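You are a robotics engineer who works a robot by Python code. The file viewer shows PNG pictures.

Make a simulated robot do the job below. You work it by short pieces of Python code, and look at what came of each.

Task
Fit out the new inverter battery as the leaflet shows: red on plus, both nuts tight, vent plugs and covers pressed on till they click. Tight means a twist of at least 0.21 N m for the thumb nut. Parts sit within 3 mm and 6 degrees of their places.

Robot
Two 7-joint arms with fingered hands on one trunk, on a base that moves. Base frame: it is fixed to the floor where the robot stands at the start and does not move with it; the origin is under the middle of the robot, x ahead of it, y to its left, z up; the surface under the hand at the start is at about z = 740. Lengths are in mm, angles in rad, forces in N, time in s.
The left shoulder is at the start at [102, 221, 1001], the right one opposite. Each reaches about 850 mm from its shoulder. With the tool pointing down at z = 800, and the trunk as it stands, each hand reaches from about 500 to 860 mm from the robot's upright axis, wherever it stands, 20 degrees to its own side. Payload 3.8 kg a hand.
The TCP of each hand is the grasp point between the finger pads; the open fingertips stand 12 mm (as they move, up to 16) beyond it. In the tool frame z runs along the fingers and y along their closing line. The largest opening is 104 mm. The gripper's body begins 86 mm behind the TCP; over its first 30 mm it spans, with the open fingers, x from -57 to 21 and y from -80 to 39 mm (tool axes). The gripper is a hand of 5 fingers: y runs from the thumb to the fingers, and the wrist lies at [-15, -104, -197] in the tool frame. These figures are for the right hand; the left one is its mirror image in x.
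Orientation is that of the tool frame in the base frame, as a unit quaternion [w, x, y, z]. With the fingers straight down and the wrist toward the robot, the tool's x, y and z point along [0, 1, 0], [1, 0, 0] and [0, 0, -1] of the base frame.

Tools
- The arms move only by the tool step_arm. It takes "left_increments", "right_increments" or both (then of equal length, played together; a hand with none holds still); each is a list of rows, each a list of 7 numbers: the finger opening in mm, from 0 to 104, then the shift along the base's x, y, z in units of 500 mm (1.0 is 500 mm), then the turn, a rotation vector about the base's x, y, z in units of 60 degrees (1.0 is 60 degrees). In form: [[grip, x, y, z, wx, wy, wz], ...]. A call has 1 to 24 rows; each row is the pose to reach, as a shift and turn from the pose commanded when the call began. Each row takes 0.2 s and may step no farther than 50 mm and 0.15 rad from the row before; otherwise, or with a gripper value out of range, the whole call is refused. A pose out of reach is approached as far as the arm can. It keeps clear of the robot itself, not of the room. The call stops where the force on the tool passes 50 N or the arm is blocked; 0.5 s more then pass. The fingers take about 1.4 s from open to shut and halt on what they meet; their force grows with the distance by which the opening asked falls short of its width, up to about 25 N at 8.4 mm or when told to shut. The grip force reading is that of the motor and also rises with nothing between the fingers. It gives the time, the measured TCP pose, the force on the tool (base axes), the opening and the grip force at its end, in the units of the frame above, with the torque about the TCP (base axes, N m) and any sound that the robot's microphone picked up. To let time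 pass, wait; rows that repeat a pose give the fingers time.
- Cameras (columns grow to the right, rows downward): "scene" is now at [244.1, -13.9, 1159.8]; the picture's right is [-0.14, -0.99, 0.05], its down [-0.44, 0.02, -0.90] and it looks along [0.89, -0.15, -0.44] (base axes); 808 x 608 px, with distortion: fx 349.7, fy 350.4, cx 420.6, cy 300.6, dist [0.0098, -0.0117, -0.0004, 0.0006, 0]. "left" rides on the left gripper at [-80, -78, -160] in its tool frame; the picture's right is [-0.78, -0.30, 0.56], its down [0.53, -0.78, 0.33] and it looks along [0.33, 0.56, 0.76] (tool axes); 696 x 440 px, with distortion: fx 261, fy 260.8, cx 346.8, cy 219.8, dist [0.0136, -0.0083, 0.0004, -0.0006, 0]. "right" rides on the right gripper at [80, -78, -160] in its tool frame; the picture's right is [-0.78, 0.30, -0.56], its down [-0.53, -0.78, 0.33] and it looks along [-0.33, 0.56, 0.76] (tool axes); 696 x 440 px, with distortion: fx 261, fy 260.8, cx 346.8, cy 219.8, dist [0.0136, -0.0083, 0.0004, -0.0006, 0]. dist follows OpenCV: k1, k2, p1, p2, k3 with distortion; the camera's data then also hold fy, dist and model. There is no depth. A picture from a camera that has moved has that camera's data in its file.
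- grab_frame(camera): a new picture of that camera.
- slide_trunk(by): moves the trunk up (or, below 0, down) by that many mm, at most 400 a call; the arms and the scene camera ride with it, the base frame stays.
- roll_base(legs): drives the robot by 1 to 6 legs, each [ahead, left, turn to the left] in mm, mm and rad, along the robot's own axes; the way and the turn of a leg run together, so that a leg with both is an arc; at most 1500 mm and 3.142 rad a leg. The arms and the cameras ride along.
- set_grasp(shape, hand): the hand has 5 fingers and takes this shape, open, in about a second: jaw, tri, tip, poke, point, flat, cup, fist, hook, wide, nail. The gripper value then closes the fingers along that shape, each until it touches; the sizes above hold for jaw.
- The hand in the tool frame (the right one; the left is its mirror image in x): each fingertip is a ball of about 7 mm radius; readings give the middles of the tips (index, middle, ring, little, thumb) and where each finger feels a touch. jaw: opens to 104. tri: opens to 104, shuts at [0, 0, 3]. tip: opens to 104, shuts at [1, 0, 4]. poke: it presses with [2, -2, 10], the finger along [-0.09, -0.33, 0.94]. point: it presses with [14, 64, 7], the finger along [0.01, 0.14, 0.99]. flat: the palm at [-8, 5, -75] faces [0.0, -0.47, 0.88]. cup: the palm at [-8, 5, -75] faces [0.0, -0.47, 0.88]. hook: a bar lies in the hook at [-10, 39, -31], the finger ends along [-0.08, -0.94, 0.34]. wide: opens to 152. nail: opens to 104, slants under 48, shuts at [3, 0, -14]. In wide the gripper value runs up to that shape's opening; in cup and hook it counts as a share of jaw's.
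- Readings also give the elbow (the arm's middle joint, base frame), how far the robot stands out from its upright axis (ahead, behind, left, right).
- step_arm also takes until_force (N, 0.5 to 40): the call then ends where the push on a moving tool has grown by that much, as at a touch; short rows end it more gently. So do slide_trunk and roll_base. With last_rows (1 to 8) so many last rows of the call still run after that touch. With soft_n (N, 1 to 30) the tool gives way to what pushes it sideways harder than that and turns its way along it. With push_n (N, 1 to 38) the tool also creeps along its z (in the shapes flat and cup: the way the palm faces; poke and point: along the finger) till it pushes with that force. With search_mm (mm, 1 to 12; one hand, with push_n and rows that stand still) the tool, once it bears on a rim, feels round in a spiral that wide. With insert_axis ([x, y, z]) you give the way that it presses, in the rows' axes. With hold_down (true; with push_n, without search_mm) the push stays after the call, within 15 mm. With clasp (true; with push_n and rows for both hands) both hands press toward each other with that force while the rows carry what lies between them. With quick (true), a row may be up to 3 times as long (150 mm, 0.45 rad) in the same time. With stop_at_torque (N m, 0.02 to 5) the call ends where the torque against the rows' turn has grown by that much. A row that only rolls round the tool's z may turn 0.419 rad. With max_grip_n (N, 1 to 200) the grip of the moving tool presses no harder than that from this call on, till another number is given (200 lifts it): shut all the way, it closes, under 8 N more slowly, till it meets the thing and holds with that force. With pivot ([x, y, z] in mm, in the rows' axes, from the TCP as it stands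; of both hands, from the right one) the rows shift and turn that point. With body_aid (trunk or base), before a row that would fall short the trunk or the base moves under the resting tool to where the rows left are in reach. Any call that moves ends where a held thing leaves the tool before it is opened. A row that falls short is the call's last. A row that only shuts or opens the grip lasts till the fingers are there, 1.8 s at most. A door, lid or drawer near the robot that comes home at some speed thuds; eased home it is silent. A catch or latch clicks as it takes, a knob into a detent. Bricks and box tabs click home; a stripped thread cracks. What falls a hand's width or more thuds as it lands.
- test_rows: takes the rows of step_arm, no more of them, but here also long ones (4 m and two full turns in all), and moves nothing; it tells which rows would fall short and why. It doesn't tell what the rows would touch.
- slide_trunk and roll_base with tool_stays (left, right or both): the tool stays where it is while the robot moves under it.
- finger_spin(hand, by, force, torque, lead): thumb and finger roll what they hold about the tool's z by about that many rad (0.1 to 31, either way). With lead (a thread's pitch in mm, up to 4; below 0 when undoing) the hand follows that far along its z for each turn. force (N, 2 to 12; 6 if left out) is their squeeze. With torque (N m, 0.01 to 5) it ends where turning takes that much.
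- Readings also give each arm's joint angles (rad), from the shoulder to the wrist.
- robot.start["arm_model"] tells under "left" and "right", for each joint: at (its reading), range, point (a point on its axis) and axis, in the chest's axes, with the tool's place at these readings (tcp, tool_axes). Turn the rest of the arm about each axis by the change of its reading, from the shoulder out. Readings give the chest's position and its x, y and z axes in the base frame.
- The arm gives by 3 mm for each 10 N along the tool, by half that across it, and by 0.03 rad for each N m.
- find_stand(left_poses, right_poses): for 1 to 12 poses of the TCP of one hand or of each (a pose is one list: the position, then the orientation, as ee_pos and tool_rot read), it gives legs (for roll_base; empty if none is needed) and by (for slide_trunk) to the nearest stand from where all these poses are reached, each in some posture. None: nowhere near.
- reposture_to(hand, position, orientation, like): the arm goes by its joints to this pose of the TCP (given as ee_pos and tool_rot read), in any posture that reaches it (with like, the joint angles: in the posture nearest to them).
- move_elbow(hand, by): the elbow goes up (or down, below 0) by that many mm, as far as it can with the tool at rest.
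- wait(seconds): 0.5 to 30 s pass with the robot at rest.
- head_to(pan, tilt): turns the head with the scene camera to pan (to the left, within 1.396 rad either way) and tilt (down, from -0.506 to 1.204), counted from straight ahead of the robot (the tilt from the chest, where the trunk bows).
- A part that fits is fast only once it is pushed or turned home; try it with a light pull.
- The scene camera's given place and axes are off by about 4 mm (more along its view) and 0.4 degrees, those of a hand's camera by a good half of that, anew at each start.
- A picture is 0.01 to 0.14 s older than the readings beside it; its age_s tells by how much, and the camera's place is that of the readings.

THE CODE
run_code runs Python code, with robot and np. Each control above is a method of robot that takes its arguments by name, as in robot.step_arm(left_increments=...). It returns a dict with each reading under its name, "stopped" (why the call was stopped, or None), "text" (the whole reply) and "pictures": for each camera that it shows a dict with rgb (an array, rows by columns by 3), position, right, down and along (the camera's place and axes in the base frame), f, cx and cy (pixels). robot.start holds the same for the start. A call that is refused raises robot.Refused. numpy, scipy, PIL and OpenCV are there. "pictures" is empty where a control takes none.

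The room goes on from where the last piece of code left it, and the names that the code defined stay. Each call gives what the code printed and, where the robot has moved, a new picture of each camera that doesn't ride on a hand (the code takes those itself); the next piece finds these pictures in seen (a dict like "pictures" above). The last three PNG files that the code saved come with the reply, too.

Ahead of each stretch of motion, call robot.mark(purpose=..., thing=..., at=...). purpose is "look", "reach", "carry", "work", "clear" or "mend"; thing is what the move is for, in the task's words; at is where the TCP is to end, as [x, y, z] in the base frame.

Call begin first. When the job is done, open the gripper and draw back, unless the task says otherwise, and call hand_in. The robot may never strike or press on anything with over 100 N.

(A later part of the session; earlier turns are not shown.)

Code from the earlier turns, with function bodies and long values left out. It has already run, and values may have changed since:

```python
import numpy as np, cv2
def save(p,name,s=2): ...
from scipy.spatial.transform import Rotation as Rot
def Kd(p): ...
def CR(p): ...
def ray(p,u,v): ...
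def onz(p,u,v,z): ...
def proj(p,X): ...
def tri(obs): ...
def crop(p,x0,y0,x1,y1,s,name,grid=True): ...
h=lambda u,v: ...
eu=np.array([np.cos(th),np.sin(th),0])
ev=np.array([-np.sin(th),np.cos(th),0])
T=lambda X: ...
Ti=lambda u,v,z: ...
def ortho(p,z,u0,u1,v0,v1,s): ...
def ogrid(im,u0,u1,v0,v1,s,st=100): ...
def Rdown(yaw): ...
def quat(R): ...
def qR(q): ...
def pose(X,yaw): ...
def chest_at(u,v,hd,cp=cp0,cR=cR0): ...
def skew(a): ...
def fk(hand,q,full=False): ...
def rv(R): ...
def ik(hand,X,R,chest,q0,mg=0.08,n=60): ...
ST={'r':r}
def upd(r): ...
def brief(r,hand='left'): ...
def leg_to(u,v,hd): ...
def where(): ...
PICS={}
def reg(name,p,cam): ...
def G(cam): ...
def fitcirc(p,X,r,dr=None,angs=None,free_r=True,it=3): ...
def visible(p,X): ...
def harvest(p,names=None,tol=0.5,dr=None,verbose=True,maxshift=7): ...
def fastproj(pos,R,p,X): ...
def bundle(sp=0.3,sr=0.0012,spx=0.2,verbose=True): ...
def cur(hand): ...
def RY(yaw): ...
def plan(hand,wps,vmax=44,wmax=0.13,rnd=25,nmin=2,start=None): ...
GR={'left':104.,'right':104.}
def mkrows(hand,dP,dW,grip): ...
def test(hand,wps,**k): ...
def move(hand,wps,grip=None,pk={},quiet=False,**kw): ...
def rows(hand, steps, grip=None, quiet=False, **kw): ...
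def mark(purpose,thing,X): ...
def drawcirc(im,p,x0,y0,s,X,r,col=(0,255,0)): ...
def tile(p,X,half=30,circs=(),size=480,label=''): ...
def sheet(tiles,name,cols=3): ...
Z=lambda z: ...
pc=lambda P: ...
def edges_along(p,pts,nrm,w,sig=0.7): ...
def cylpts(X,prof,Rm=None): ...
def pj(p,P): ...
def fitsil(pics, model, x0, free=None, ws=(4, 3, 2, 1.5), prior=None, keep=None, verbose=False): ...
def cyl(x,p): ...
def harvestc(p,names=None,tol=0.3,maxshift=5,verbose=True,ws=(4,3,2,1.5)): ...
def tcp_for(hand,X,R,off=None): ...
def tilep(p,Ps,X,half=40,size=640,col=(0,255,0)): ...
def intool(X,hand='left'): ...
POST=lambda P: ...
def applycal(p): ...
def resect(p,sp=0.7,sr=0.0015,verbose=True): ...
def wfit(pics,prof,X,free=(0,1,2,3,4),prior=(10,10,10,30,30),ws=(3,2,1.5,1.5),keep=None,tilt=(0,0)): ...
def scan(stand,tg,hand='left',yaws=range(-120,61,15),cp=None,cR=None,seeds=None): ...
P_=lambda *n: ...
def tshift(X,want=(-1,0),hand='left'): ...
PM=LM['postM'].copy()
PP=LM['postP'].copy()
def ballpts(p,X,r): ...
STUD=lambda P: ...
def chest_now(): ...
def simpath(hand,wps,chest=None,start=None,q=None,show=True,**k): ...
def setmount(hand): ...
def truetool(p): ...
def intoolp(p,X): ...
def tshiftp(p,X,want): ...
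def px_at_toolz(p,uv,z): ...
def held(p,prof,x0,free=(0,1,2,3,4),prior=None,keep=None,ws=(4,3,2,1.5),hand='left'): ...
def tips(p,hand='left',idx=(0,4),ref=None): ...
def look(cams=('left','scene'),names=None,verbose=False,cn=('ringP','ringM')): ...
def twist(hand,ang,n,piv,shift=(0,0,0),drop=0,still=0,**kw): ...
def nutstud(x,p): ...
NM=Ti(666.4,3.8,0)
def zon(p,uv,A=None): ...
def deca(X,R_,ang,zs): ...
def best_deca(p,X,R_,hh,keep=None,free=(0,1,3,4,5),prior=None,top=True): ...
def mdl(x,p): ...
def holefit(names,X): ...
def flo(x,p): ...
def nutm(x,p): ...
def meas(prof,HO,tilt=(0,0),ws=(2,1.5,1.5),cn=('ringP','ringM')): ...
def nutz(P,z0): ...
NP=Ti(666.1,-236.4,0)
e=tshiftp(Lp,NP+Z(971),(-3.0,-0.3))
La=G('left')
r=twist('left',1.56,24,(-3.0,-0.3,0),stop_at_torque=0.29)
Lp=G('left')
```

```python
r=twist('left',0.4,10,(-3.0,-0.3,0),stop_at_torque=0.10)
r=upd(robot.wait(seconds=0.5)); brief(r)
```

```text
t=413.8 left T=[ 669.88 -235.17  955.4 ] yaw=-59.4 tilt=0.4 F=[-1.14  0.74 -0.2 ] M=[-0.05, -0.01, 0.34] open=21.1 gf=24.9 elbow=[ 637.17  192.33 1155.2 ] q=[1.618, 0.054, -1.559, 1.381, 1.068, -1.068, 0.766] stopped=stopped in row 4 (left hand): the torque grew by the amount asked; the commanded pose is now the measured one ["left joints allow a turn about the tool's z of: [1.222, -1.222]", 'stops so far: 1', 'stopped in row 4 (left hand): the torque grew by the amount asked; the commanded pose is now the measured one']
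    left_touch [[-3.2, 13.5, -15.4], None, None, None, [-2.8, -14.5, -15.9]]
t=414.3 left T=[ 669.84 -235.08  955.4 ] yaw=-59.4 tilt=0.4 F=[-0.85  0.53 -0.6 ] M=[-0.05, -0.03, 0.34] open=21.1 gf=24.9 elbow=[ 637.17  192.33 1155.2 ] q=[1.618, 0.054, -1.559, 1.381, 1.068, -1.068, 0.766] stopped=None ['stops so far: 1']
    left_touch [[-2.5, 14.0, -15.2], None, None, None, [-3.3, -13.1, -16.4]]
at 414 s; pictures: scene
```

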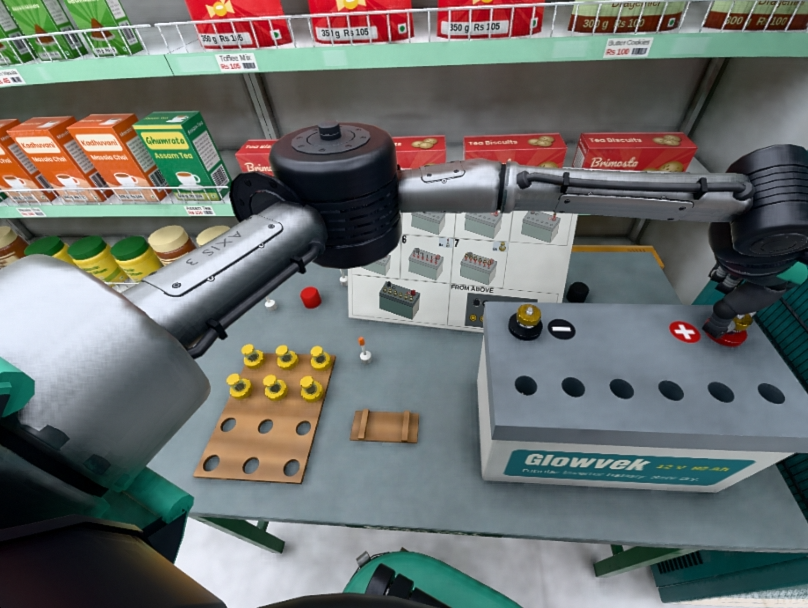

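```python
mark("clear","second thumb nut",cur('left')[0]+Z(70))
r=rows('left',[(0,0,0)],grip=38,quiet=True)
r=rows('left',[(0,0,10),(0,0,35),(0,0,62),(0,0,72)])
Lp,Sp=look(); xw,q,Ps=wfit([Lp,Sp],[[(4.6,14.0)],[(4.6,3.9)]],NP+Z(970.5),free=(0,1,2),prior=(1,1,10,1,1),ws=(2,1.5,1.5)); print('nut',xw,q)
RCp=Ti(891,405.8,740)
mark("reach","red cover",RCp+Z(22))
r=upd(robot.set_grasp(shape='tri',hand='left')); print(r['left_fingertips'],r['left_opening'])
R=RY(-5); X=RCp+Z(62)
wp=[(Ti(690,0,1040),RY(-45)),(Ti(740,250,1020),RY(-25)),(Ti(860,400,900),R),(X,R)]
t=test('left',wp+[(X-Z(40),R)],rnd=30)
if 'every row' in t['text']:
    r=move('left',wp,grip=58,pk=dict(rnd=30,vmax=47)); print(r['left_fingertips'])
    Lp=G('left'); Sp=G('scene'); save(Lp,'l.png')
    def covm(x,p): return [cylpts(Ti(*x[:3]),[(0,x[3]),(x[4]-1.5,x[3]),(x[4],x[3]-1.5)])]
    x,q=fitsil([Lp,PICS['L6'],PICS['L4'],Sp],covm,[891,405.8,740,19,30],free=[0,1,3,4],ws=(4,3,2,1.5)); print(x,q)
    x,q=fitsil([Lp],covm,x,free=[0,1],ws=(4,3,2,1.5)); print(x,q,intoolp(Lp,Ti(*x[:3])))
    sheet([tilep(p,covm(x,Lp),Ti(*x[:3])+Z(25),60,640) for p in (Lp,Sp)],'a.png')
```

```text
t=417.6 left T=[ 668.98 -235.63 1026.9 ] yaw=-60.0 tilt=0.4 F=[ 0.76 -0.03  0.  ] M=[0.01, -0.02, 0.02] open=38.2 gf=0.1 elbow=[ 634.99  188.27 1185.  ] q=[1.707, 0.045, -1.452, 1.363, 1.164, -1.176, 0.695] stopped=None ["left joints allow a turn about the tool's z of: [1.222, -1.222]", 'stops so far: 1']
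nut [ 665.44 -236.1   972.29    0.      0.  ] [(79, 0.19), (22, 0.52), (61, 0.39), (24, 0.33)]
[[-8.0, 57.3, 2.9], [11.4, 53.0, 4.3], [25.0, -7.3, -55.1], [36.5, -8.3, -62.4], [-1.5, -59.0, 1.5]] 96.8
test 22 every row is in reach
left fingertips at the last pose, as now bent (base frame): [[1026.0, 24.0, 759.0], [1032.0, 41.0, 758.0], [982.0, 82.0, 817.0], [986.0, 93.0, 824.0], [925.0, 82.0, 761.0]]
t=423.5 left T=[890.   404.09 802.8 ] yaw=-4.9 tilt=0.1 F=[-0.31 -1.41 -0.1 ] M=[0.0, 0.05, 0.0] open=58.3 gf=0.1 elbow=[ 523.57  556.28 1150.8 ] q=[1.306, 1.449, -1.674, 1.613, 0.984, -0.564, 0.822] stopped=None ["left joints allow a turn about the tool's z of: [0.175, -2.443]", 'stops so far: 1']
[[-8.6, 35.6, 4.2], [9.6, 36.4, 3.9], [25.0, -7.3, -55.1], [36.9, -8.1, -60.5], [-0.1, -36.7, 3.5]]
[892.3  405.05 740.    19.2   28.97] [(100, 0.66), (92, 0.51), (100, 0.19), (54, 0.17)]
[891.44 403.86 740.    19.2   28.97] [(100, 0.13)] [-1.18  1.68 60.89]
at 424 s; pictures: scene, l.png, a.png
```

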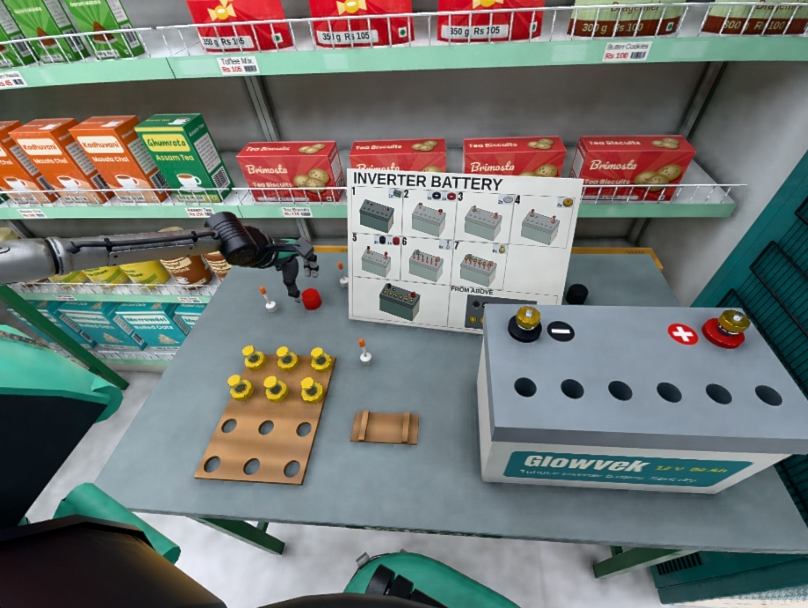

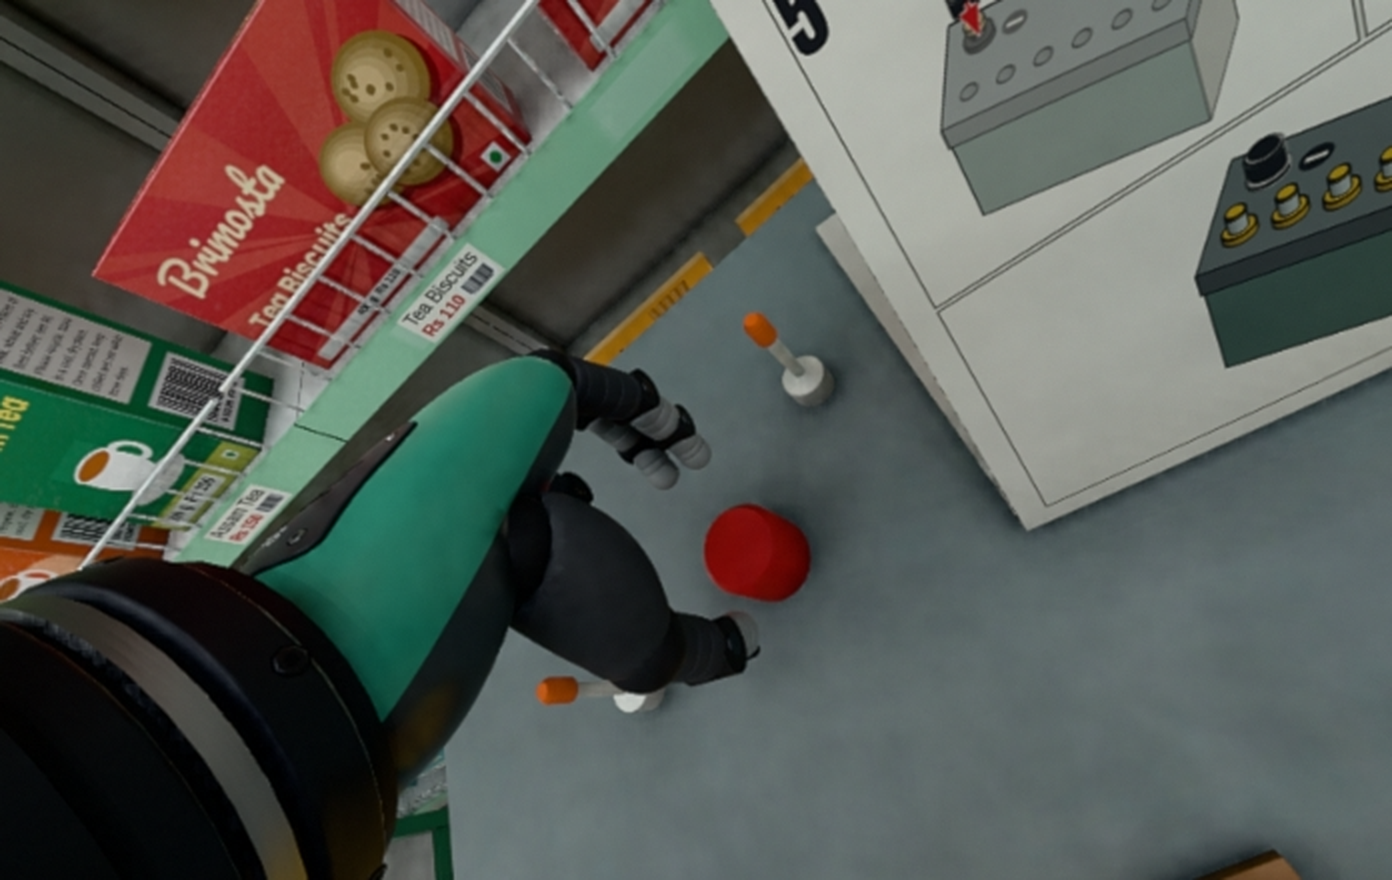

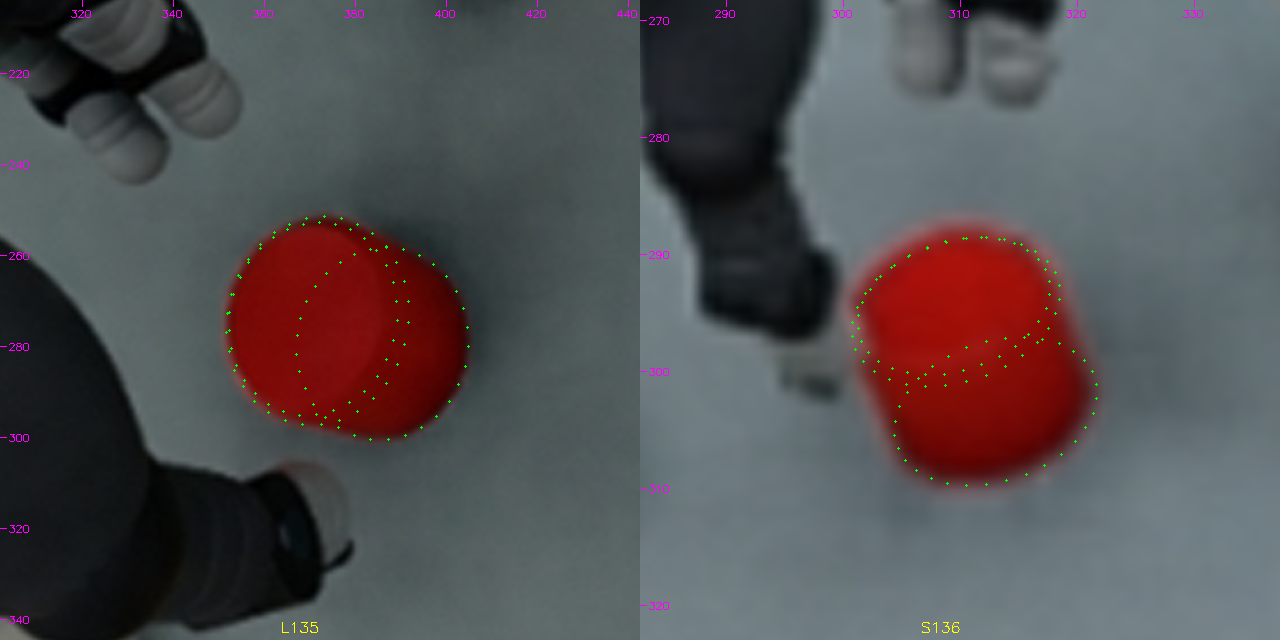

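```python
import inspect
Lp,Sp=look(('left','scene'))
save(Lp,'a.png'); save(Sp,'b.png')
print(ST['r']['text'])
```

```text
L137 no landmarks
time_s: 423.5
left_ee_pos: [975.9, 54.9, 802.8]
left_tool_rot: [0.0, 0.849, 0.529, -0.001]
left_contact_force: [-0.8, -1.2, -0.1]
left_wrist_torque: [0.0, 0.05, 0.0]
left_opening: 58.3
left_grip_force: 0.1
left_shape: tri
left_fingertips: [[-8.6, 35.6, 4.2], [9.6, 36.4, 3.9], [25.0, -7.3, -55.1], [36.9, -8.1, -60.5], [-0.1, -36.7, 3.5]]
left_joint angles: [1.306, 1.449, -1.674, 1.613, 0.984, -0.564, 0.822]
left_elbow: [689.3, 329.3, 1150.8]
right_ee_pos: [465.2, -481.5, 1365.7]
right_tool_rot: [-0.001, 0.913, 0.408, 0.0]
right_contact_force: [0.4, -0.1, -0.2]
right_wrist_torque: [-0.03, -0.01, 0.03]
right_opening: 103.8
right_grip_force: 0.1
right_shape: jaw
right_fingertips: [[5.5, 58.5, 3.4], [-11.5, 59.5, 3.8], [-29.0, 59.0, -0.4], [-42.7, 56.4, -19.0], [0.5, -59.3, 1.8]]
right_joint angles: [2.22, 0.777, -1.091, 1.421, -1.714, 1.958, -2.545]
right_elbow: [171.4, -438.2, 1305.8]
left joints allow a turn about the tool's z of: [0.175, -2.443]
trunk travel left (down, up): [-251.0, 206.0]
robot x, y, heading: [273.3, 16.4, -0.733]
stands out: [563.0, 364.0, 563.0, 484.0]
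chest position: [276.2, 17.6, 1181.6]
chest axes: [[0.7392, -0.6646, -0.1092], [0.6686, 0.7437, 0.0], [0.0812, -0.073, 0.994]]
head pan, tilt: [0.419, 0.723]
stops so far: 1
at 424 s; pictures: a.png, b.png
```

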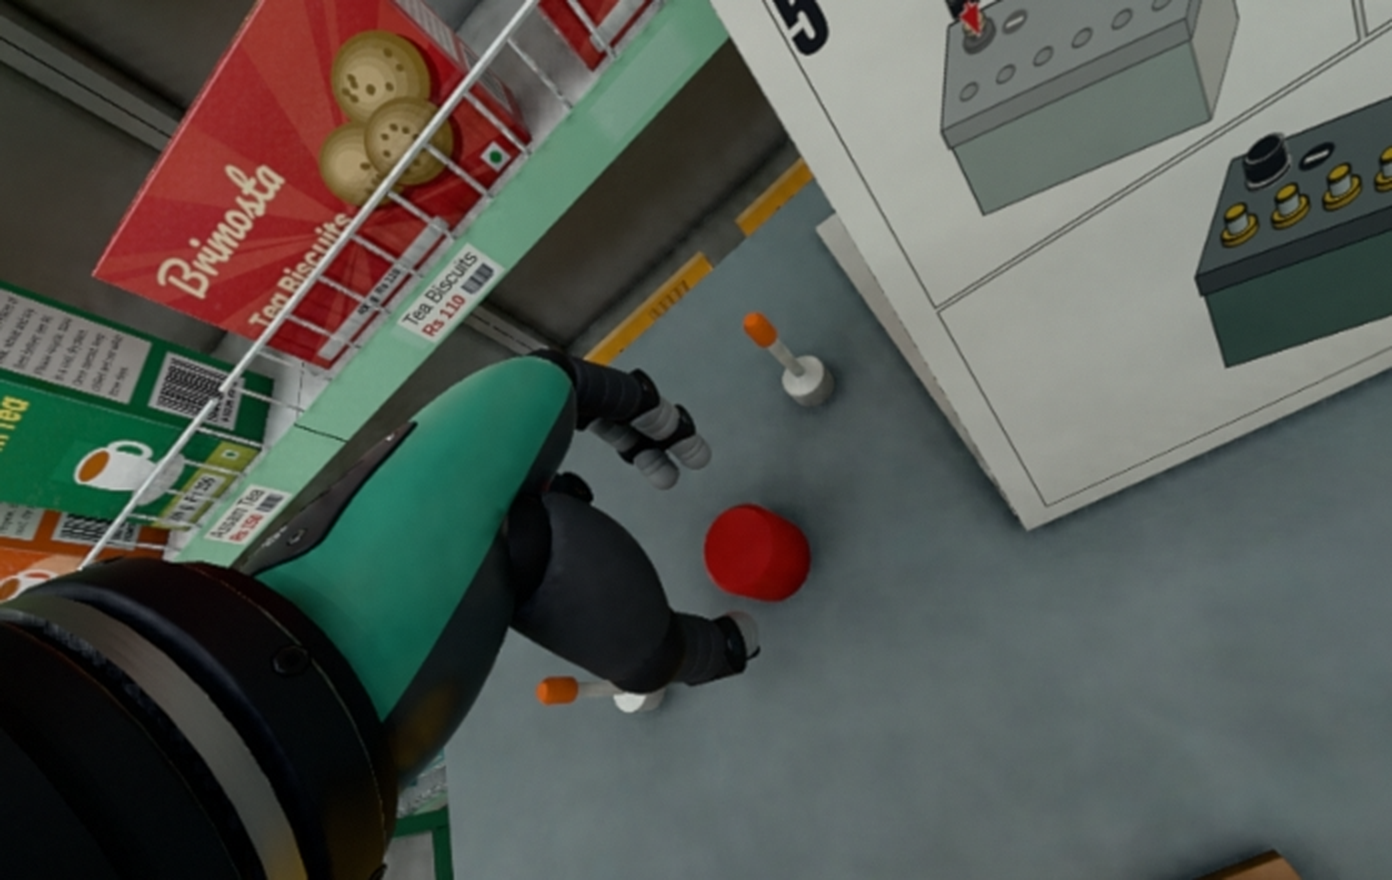

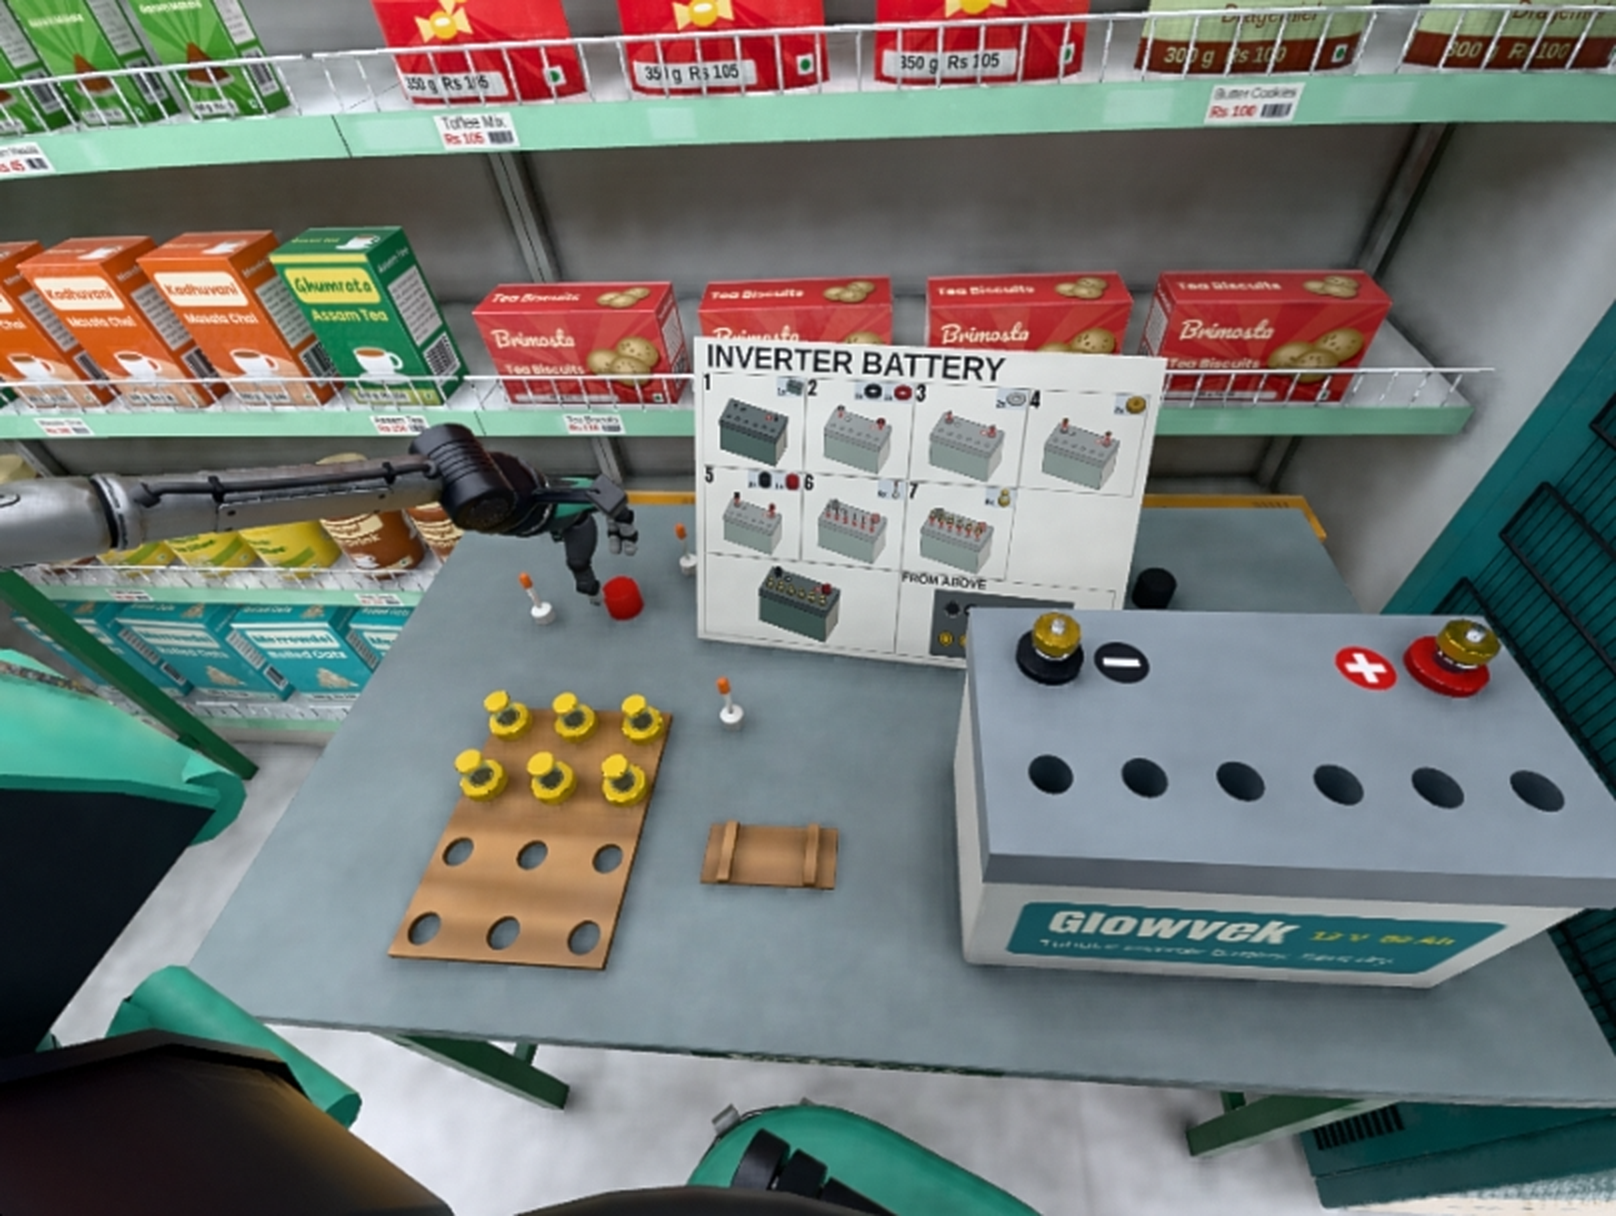

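```python
x,q=fitsil([Lp],covm,x,free=[0,1]); print(x,q,intoolp(Lp,Ti(*x[:3])))
s=tshiftp(Lp,Ti(*x[:3]),(0.3,0.8)); print(s)
X0,R=cur('left'); Xg=X0+Ti(s[0],s[1],0); Xg[2]=762.5
mark('reach','red cover',Xg)
rows('left',[(s[0]*.7,s[1]*.7,-20),(s[0],s[1],-34),(s[0],s[1],762.5-X0[2])])
Lp=G('left'); x2,q=fitsil([Lp],covm,x,free=[0,1]); print(x2,q,intoolp(Lp,Ti(*x2[:3])))
sheet([tilep(Lp,covm(x2,Lp),Ti(*x2[:3])+Z(15),60)],'a.png')
```

```text
[891.44 403.84 740.    19.2   28.97] [(100, 0.12)] [-1.2   1.68 60.89]
[ 0.75 -1.57]
t=424.4 left T=[892.01 403.91 762.3 ] yaw=-4.9 tilt=0.3 F=[-0.02  0.32 -0.9 ] M=[0.0, 0.01, 0.03] open=58.3 gf=0.0 elbow=[ 536.7   544.54 1138.6 ] q=[1.232, 1.377, -1.693, 1.529, 0.906, -0.482, 0.911] stopped=None ["left joints allow a turn about the tool's z of: [0.0, -2.269]", 'stops so far: 1']
[889.87 404.13 740.    19.2   28.97] [(100, 0.12)] [ 1.16  0.5  22.57]
at 424 s; pictures: scene, a.png
```

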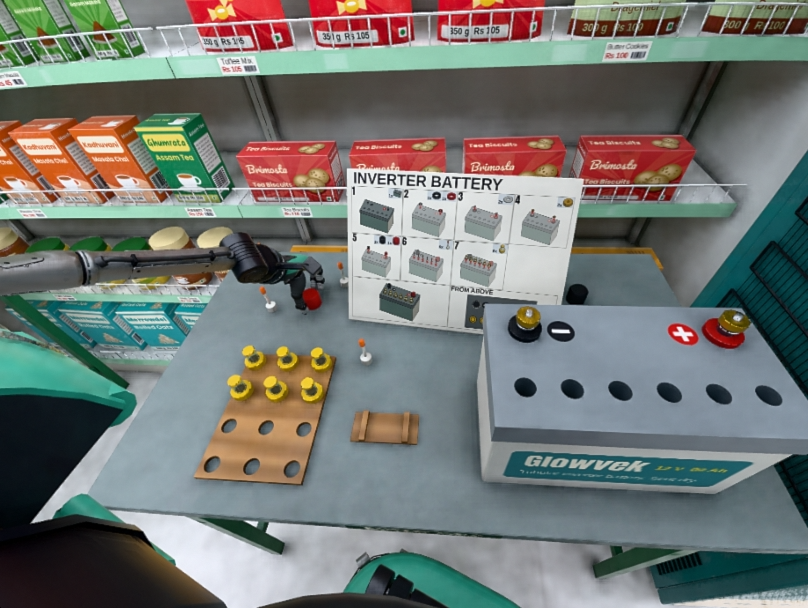

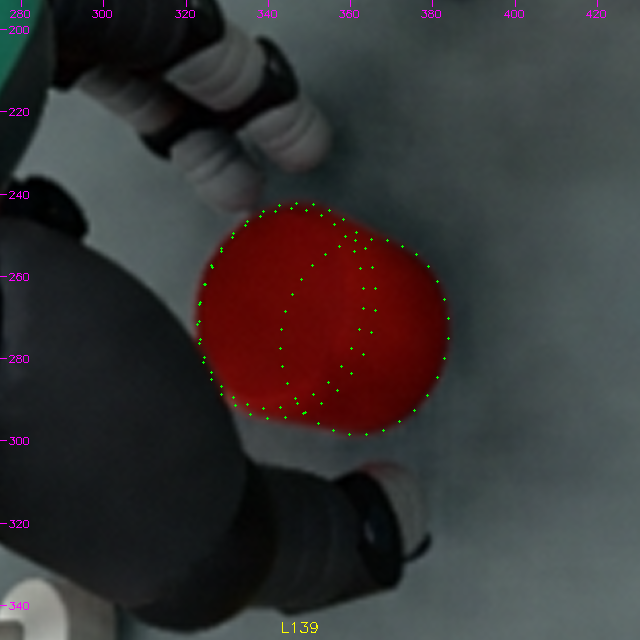

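```python
r=rows('left',[(0,0,0)]*4,grip=0,max_grip_n=14)
print(r['left_fingertips'])
Lp=G('left')
COV=[(0,19.2),(27.5,19.2),(29,17.7)]
xh,q,Ps=held(Lp,COV,[0.5,0.5,22.5,0,0],free=(0,1,3,4),prior=[10,10,1,8,8]); print(xh,q)
Xt,Rt=truetool(Lp)
sheet([tilep(Lp,Ps,Xt,60)],'a.png')
print(T(PP) if len(np.shape(PP)) else PP, PP, NP, PM, NM)
```

```text
t=426.5 left T=[892.08 404.26 762.4 ] yaw=-4.9 tilt=0.3 F=[0.88 0.23 1.2 ] M=[-0.01, 0.0, 0.01] open=31.0 gf=14.2 elbow=[ 535.67  548.32 1134.2 ] q=[1.232, 1.377, -1.693, 1.529, 0.904, -0.482, 0.913] stopped=None ["left joints allow a turn about the tool's z of: [0.0, -2.269]", 'stops so far: 1']
    left_touch [[-6.7, 17.3, 4.1], [5.7, 18.2, 2.7], None, None, [-0.6, -19.6, 3.1]]
[[-9.7, 20.9, 4.3], [9.1, 22.3, 4.0], [25.1, -6.5, -61.7], [36.3, -8.3, -67.1], [-0.1, -24.9, 2.7]]
[ 0.6  -0.52 22.5   1.06 -0.04] [(96, 0.22)]
[ 666.41 -236.6   943.88] [ 535.75 -461.57  943.88] [ 535.53 -461.28    0.  ] [ 623.08 -237.73  944.21] [ 622.67 -237.44    0.  ]
at 427 s; pictures: scene, a.png
```

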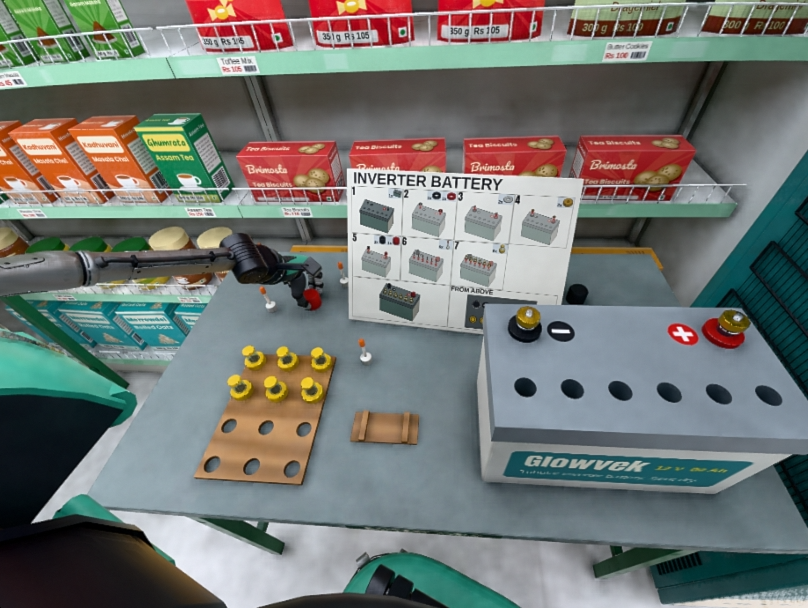

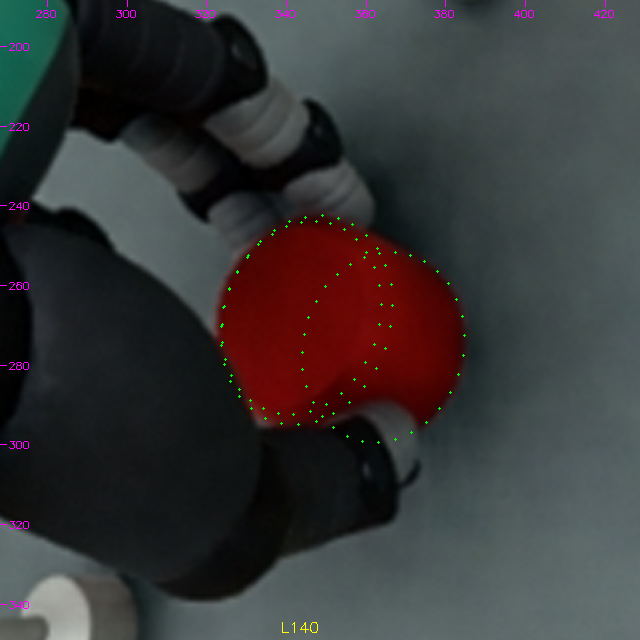

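```python
X0,R=cur('left'); Rc=RY(-10)
HO=np.array([0.6,-0.5,22.5])
Xh=Ti(666.2,-236.5,0)-Rc@HO; Xh[2]=1013
wps=[(X0+Z(45),None),(Ti(790,360,920),None),(Ti(705,170,1035),Rc),(Ti(668,-150,1036),Rc),(Xh,Rc)]
t=test('left',wps,rnd=35)
if 'every row' in t['text']:
    mark('carry','red cover',Xh)
    move('left',wps,pk=dict(rnd=35))
    Lp,Sp,x,xw,Ps,a=meas(COV,HO)
    Xc=Ti(*xw[:3])
    sheet([tilep(Lp,Ps,Xc,60),tilep(Sp,Ps,Xc,60)],'a.png')
```

```text
test 21 every row is in reach
left fingertips at the last pose, as now bent (base frame): [[548.0, -481.0, 1009.0], [559.0, -465.0, 1010.0], [542.0, -437.0, 1075.0], [547.0, -427.0, 1080.0], [514.0, -449.0, 1010.0]]
t=431.4 left T=[ 668.55 -236.44 1014.7 ] yaw=-9.9 tilt=0.3 F=[ 0.23 -0.88  0.1 ] M=[0.02, -0.01, -0.04] open=30.5 gf=14.0 elbow=[ 592.05  120.88 1203.2 ] q=[1.777, -0.22, -1.567, 1.154, 1.021, -1.585, 1.553] stopped=None ["left joints allow a turn about the tool's z of: [2.094, -0.349]", 'stops so far: 1']
    left_touch [[-6.8, 17.4, 3.6], [6.1, 18.4, 2.5], None, None, [-0.9, -18.5, 3.2]]
hand [ 0.54 -0.55 22.5   2.7  -0.74] [(97, 0.34)] [ 666.47 -235.44  992.07]
both [ 668.17 -235.53  992.5     0.07   -2.02] [(98, 0.46), (95, 0.34)] tool [ 0.74  1.14 22.06]
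at 431 s; pictures: scene, a.png
```

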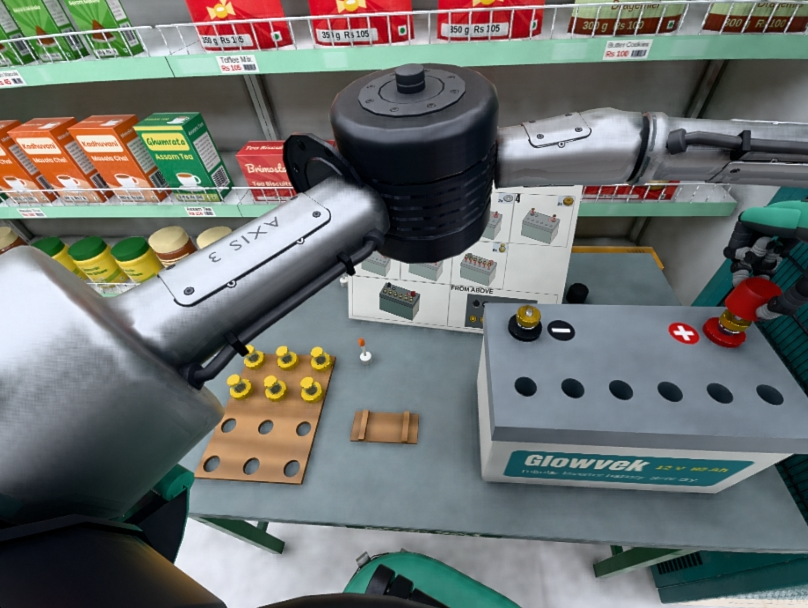

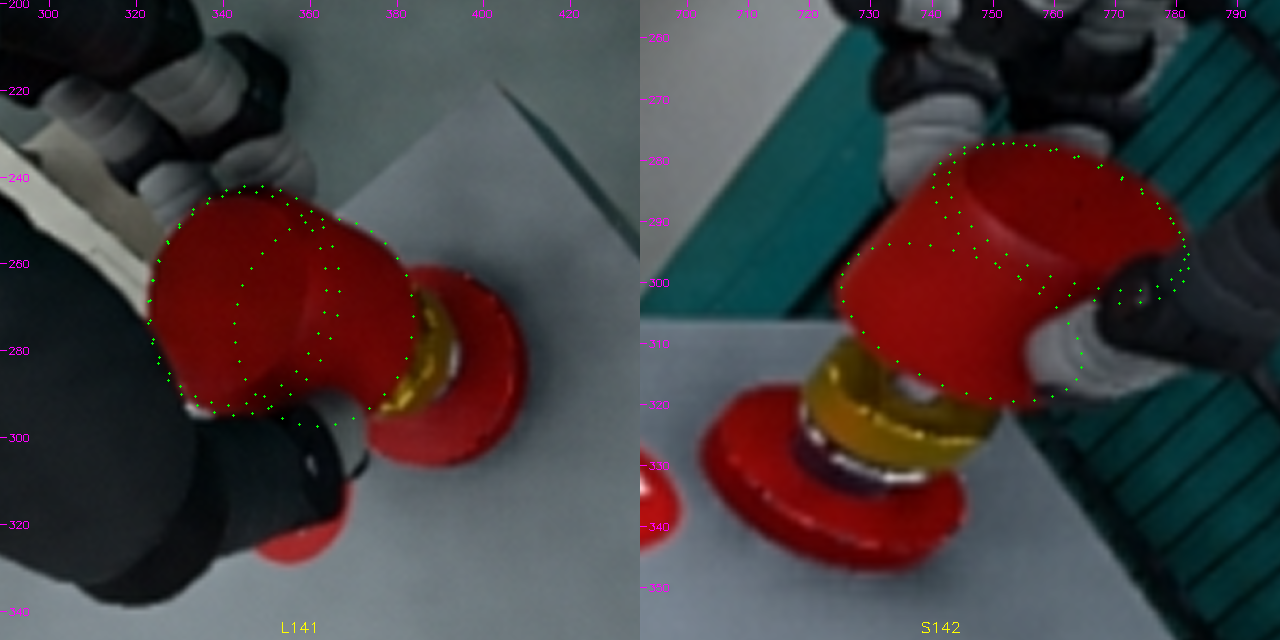

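```python
def covw(x,p):
    Rm=Rot.from_rotvec(eu*np.radians(x[3])+ev*np.radians(x[4])).as_matrix()
    return [cylpts(Ti(*x[:3]),[(0,x[5]),(x[6]-1.5,x[7]),(x[6],x[7]-1.5)],Rm)]
def redkeep(p,m,pts,P):
    # keep only edges where inside is red and the outside is not a finger in front
    return np.ones(len(pts),bool)
x,q=fitsil([Lp,Sp],covw,[667.5,-235.5,992.3,0,0,19.4,29.5,19.2],prior=[10,10,3,10,10,3,3,3],ws=(3,2,1.5,1.5)); print(x,q,intoolp(Lp,Ti(*x[:3])))
def enh(im,g=2.0): return np.clip(im.astype(float)*g,0,255).astype('u1')
Xc=Ti(*x[:3])+Z(12)
sheet([tilep(Lp,covw(x,Lp),Xc,45),tilep(Sp,covw(x,Sp),Xc,45),enh(tile(Lp,Xc,45,size=640)),enh(tile(Sp,Xc,45,size=640),1.6)],'a.png',2)
```

```text
[ 667.84 -234.68  990.84    3.42   -1.95   19.29   32.58   18.65] [(97, 0.22), (98, 0.29)] [ 1.51  0.69 23.73]
at 431 s; pictures: a.png
```

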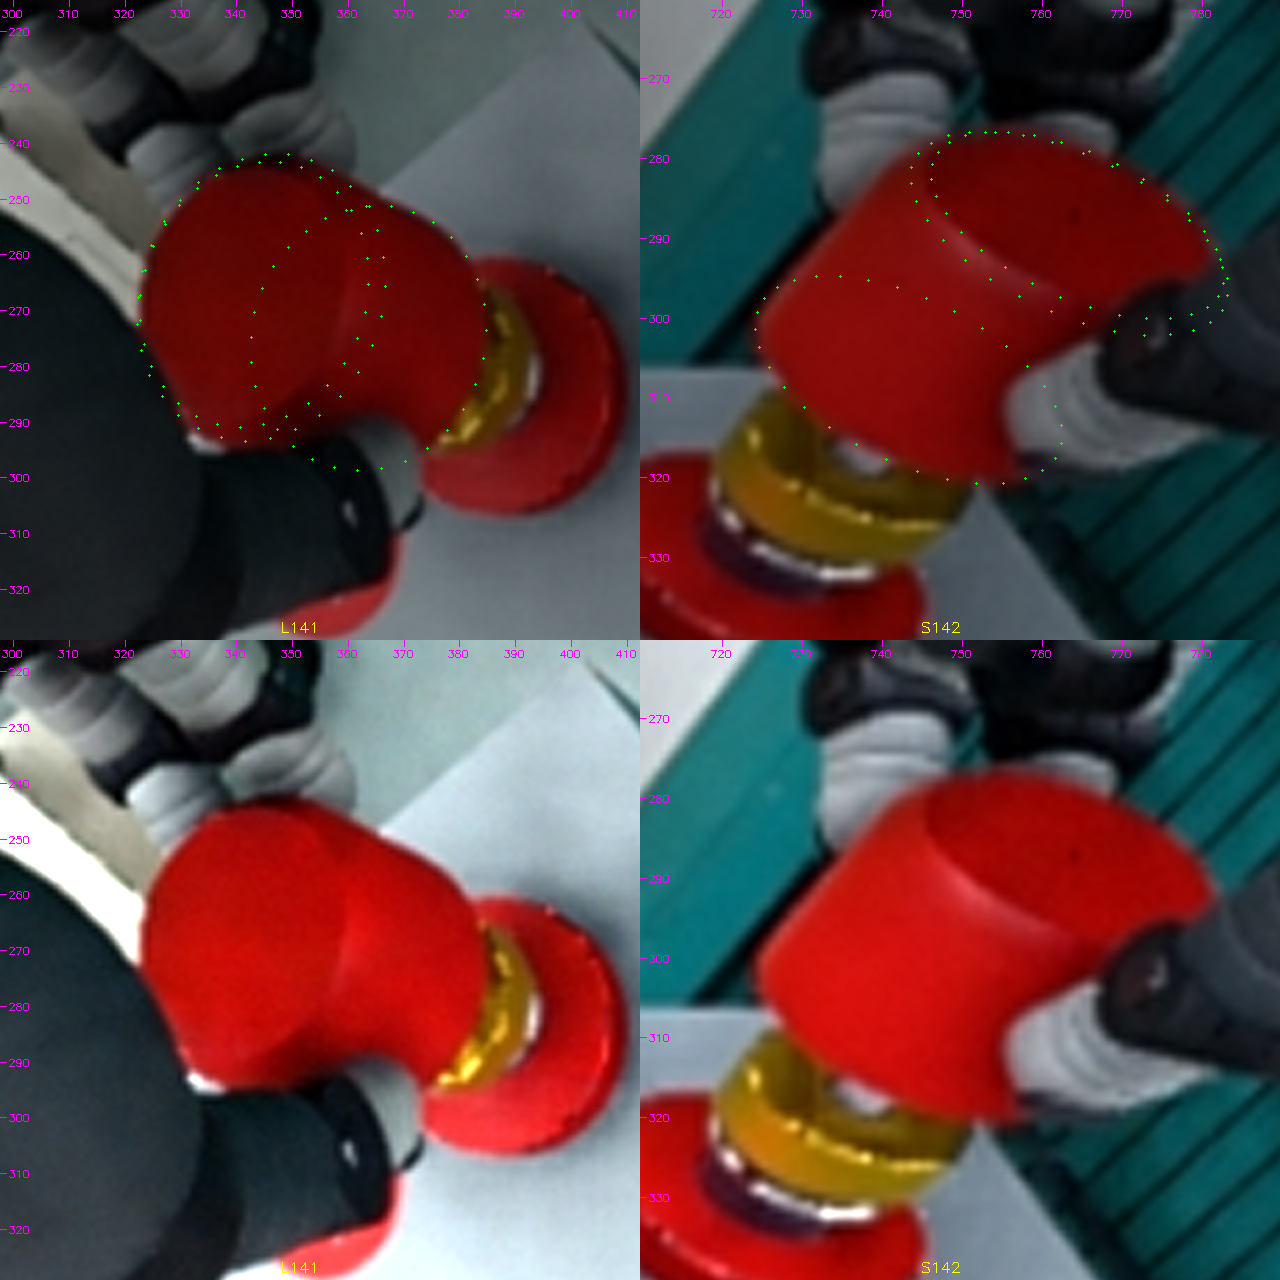

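```python
def covw(x,p):
    Rm=Rot.from_rotvec(eu*np.radians(x[3])+ev*np.radians(x[4])).as_matrix()
    return [cylpts(Ti(*x[:3]),[(0,x[5]),(x[6]-x[7],x[5]),(x[6],x[5]-x[8])],Rm)]
def redkeep(p,m,pts,P):
    cen=pts.mean(0); dd=cen-pts; dd/=np.linalg.norm(dd,axis=1,keepdims=True); a=np.round(pts+2.5*dd).astype(int); b=np.round(pts-2.5*dd).astype(int)
    H,W=p['rgb'].shape[:2]; f=lambda a:p['rgb'][np.clip(a[:,1],0,H-1),np.clip(a[:,0],0,W-1)].astype(float)
    ci=f(a); co=f(b); red=lambda c:(c[:,0]>2.5*c[:,1]+10)
    return red(ci)&~red(co)
x,q=fitsil([Lp,Sp],covw,[667.5,-235.5,991.5,0,0,19.3,32,4,3],prior=[10,10,3,10,10,3,3,3,3],ws=(3,2,1.5,1.5),keep=redkeep); print(x,q,intoolp(Lp,Ti(*x[:3])))
Xc=Ti(*x[:3])+Z(12)
sheet([tilep(Lp,covw(x,Lp),Xc,45),tilep(Sp,covw(x,Sp),Xc,45)],'a.png',2)
# the cover standing on the table (level): check the same shape
def covt(x,p): return [cylpts(Ti(x[0],x[1],740),[(0,x[2]),(x[3]-x[4],x[2]),(x[3],x[2]-x[5])])]
for n in ('L137','L139'):
    p=P_([n])[0]; print(fitsil([p],covt,[891,404,19.3,32,4,3],prior=[10,10,3,3,3,3],keep=redkeep))
```

```text
[ 667.51 -234.89  990.76    1.56   -0.04   19.23   33.92    4.87    3.42] [(84, 0.16), (77, 0.12)] [ 1.25  0.39 23.81]
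Traceback (most recent call last):
  File "code117", line 15, in <module>
    p=P_([n])[0]; print(fitsil([p],covt,[891,404,19.3,32,4,3],prior=[10,10,3,3,3,3],keep=redkeep))
      ~~^^^^^
  File "code34", line 5, in <lambda>
    P_=lambda *n:[PICS[k] for k in n]
                  ~~~~^^^
TypeError: unhashable type: 'list'
at 431 s; pictures: a.png
```

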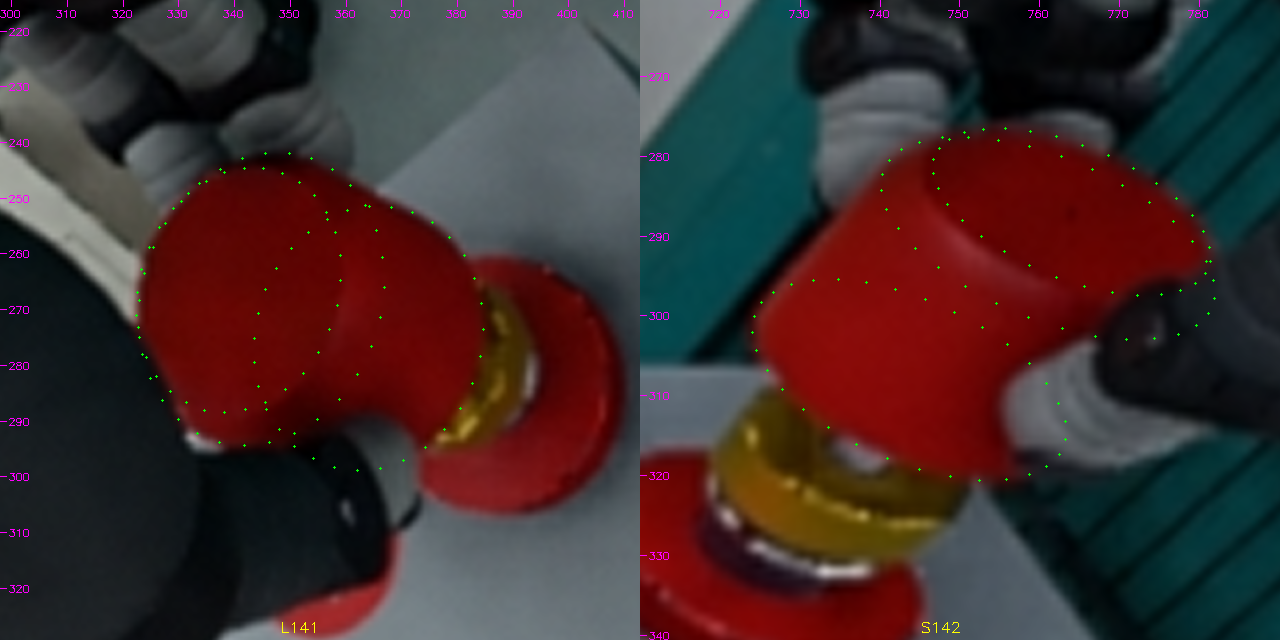

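```python
COV=[(0,19.25),(28.8,19.25),(33.6,15.9)]
mark('carry','red cover',Ti(666.2,-236.5,976))
rows('left',[(-1.3,-1.3,-6),(-1.3,-1.3,-11)])
Lp,Sp=look(('left','scene'))
x,q,Ps=wfit([Lp,Sp],COV,Ti(666.2,-236.3,980),prior=(10,10,3,20,20),keep=redkeep); print(x,q,intoolp(Lp,Ti(*x[:3])))
Xc=Ti(*x[:3])+Z(0)
sheet([tilep(Lp,Ps,Xc,50),tilep(Sp,Ps,Xc,50)],'a.png',2)
```

```text
t=432.0 left T=[ 664.1  -238.81 1002.2 ] yaw=-9.9 tilt=0.2 F=[ 0.33 -0.84 -0.1 ] M=[-0.02, 0.02, 0.01] open=30.6 gf=14.4 elbow=[ 591.72  121.18 1195.1 ] q=[1.758, -0.232, -1.581, 1.148, 1.007, -1.576, 1.567] stopped=None ["left joints allow a turn about the tool's z of: [2.094, -0.349]", 'stops so far: 1']
    left_touch [[-7.0, 17.2, 3.7], [6.4, 17.8, 2.9], None, None, [-2.4, -18.7, 2.8]]
[ 665.08 -237.47  980.68    1.71   -1.12] [(69, 0.32), (75, 0.17)] [ 1.09  0.52 22.94]
at 432 s; pictures: scene, a.png
```

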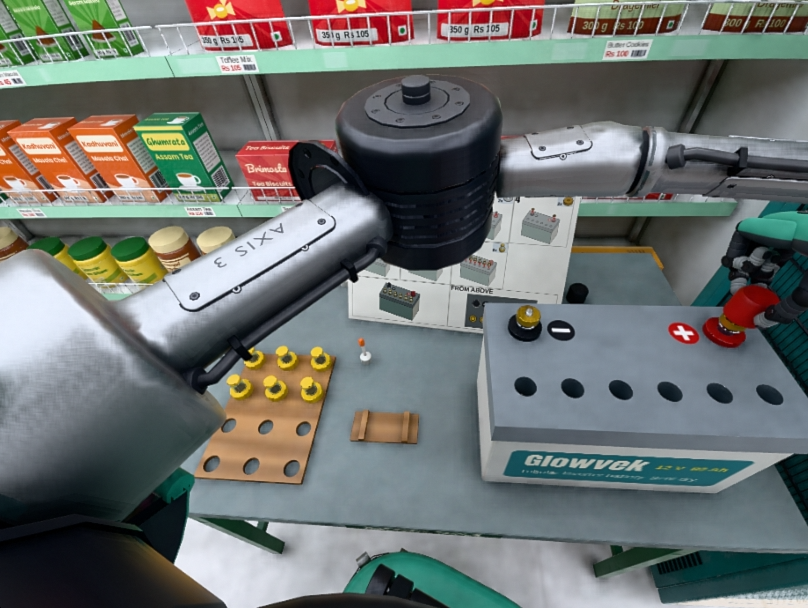

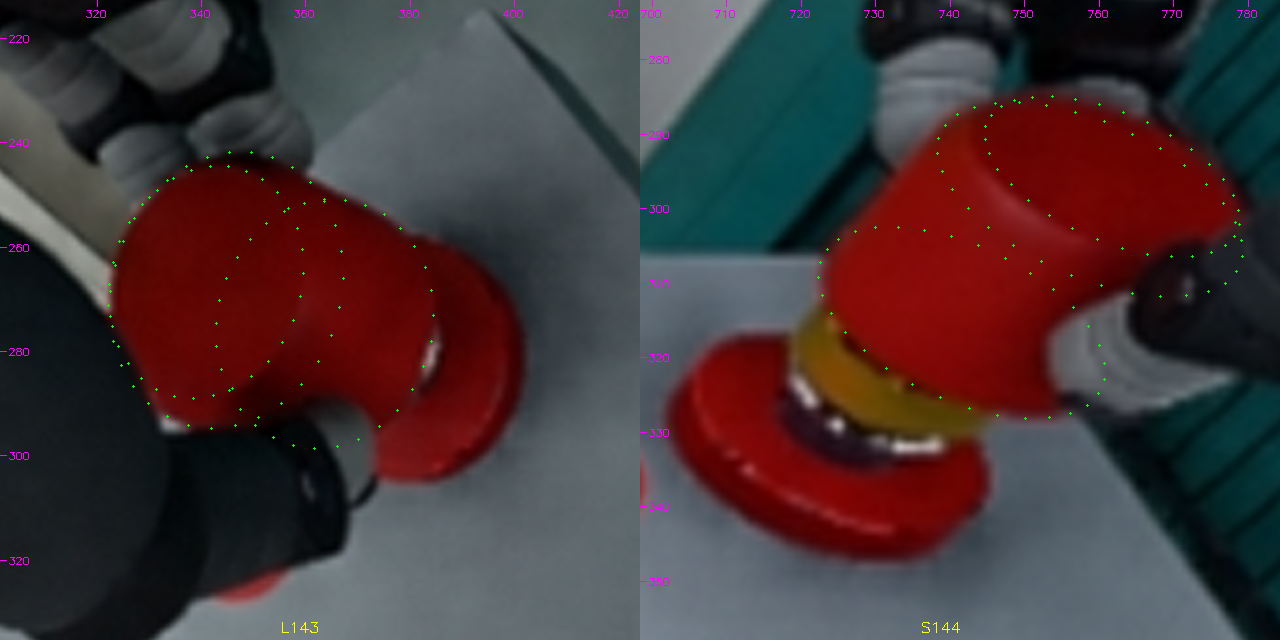

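```python
r=rows('left',[(1.0,.8,-2),(1.0,.8,-6),(1,.8,-10),(1,.8,-14),(1,.8,-18),(1,.8,-22),(1,.8,-25),(1,.8,-28),(1,.8,-30)],until_force=5)
Lp,Sp=look(('left','scene'),cn=('ringM',))
Xt,Rt=truetool(Lp)
x,q,Ps=wfit([Lp,Sp],COV,Xt+Rt@np.array([1,.5,23.3]),prior=(10,10,3,20,20),keep=redkeep); print(x,q,intoolp(Lp,Ti(*x[:3])))
Xc=Ti(*x[:3])+Z(8)
sheet([tilep(Lp,Ps,Xc,50),tilep(Sp,Ps,Xc,50)],'a.png',2)
```

```text
t=434.4 left T=[ 666.83 -237.    975.5 ] yaw=-9.9 tilt=0.2 F=[-0.69 -0.16  1.1 ] M=[-0.02, 0.01, 0.02] open=30.2 gf=14.1 elbow=[ 595.68  121.75 1184.9 ] q=[1.709, -0.222, -1.609, 1.161, 0.97, -1.548, 1.59] stopped=stopped in row 9 (left hand): the force on the tool changed by as much as was asked; the commanded pose now lies on the row's line, as far along as the tool got ["left joints allow a turn about the tool's z of: [2.094, -0.349]", 'heard: snap', 'stops so far: 1', "stopped in row 9 (left hand): the force on the tool changed by as much as was asked; the commanded pose now lies on the row's line, as far along as the tool got"]
    left_touch [[-7.4, 17.4, 4.4], [7.4, 18.6, 3.1], None, None, [-0.7, -19.9, 3.0]]
[ 666.29 -236.79  952.89   -1.     -0.13] [(67, 0.29), (48, 0.09)] [ 0.22  0.24 23.36]
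at 434 s; pictures: scene, a.png
```

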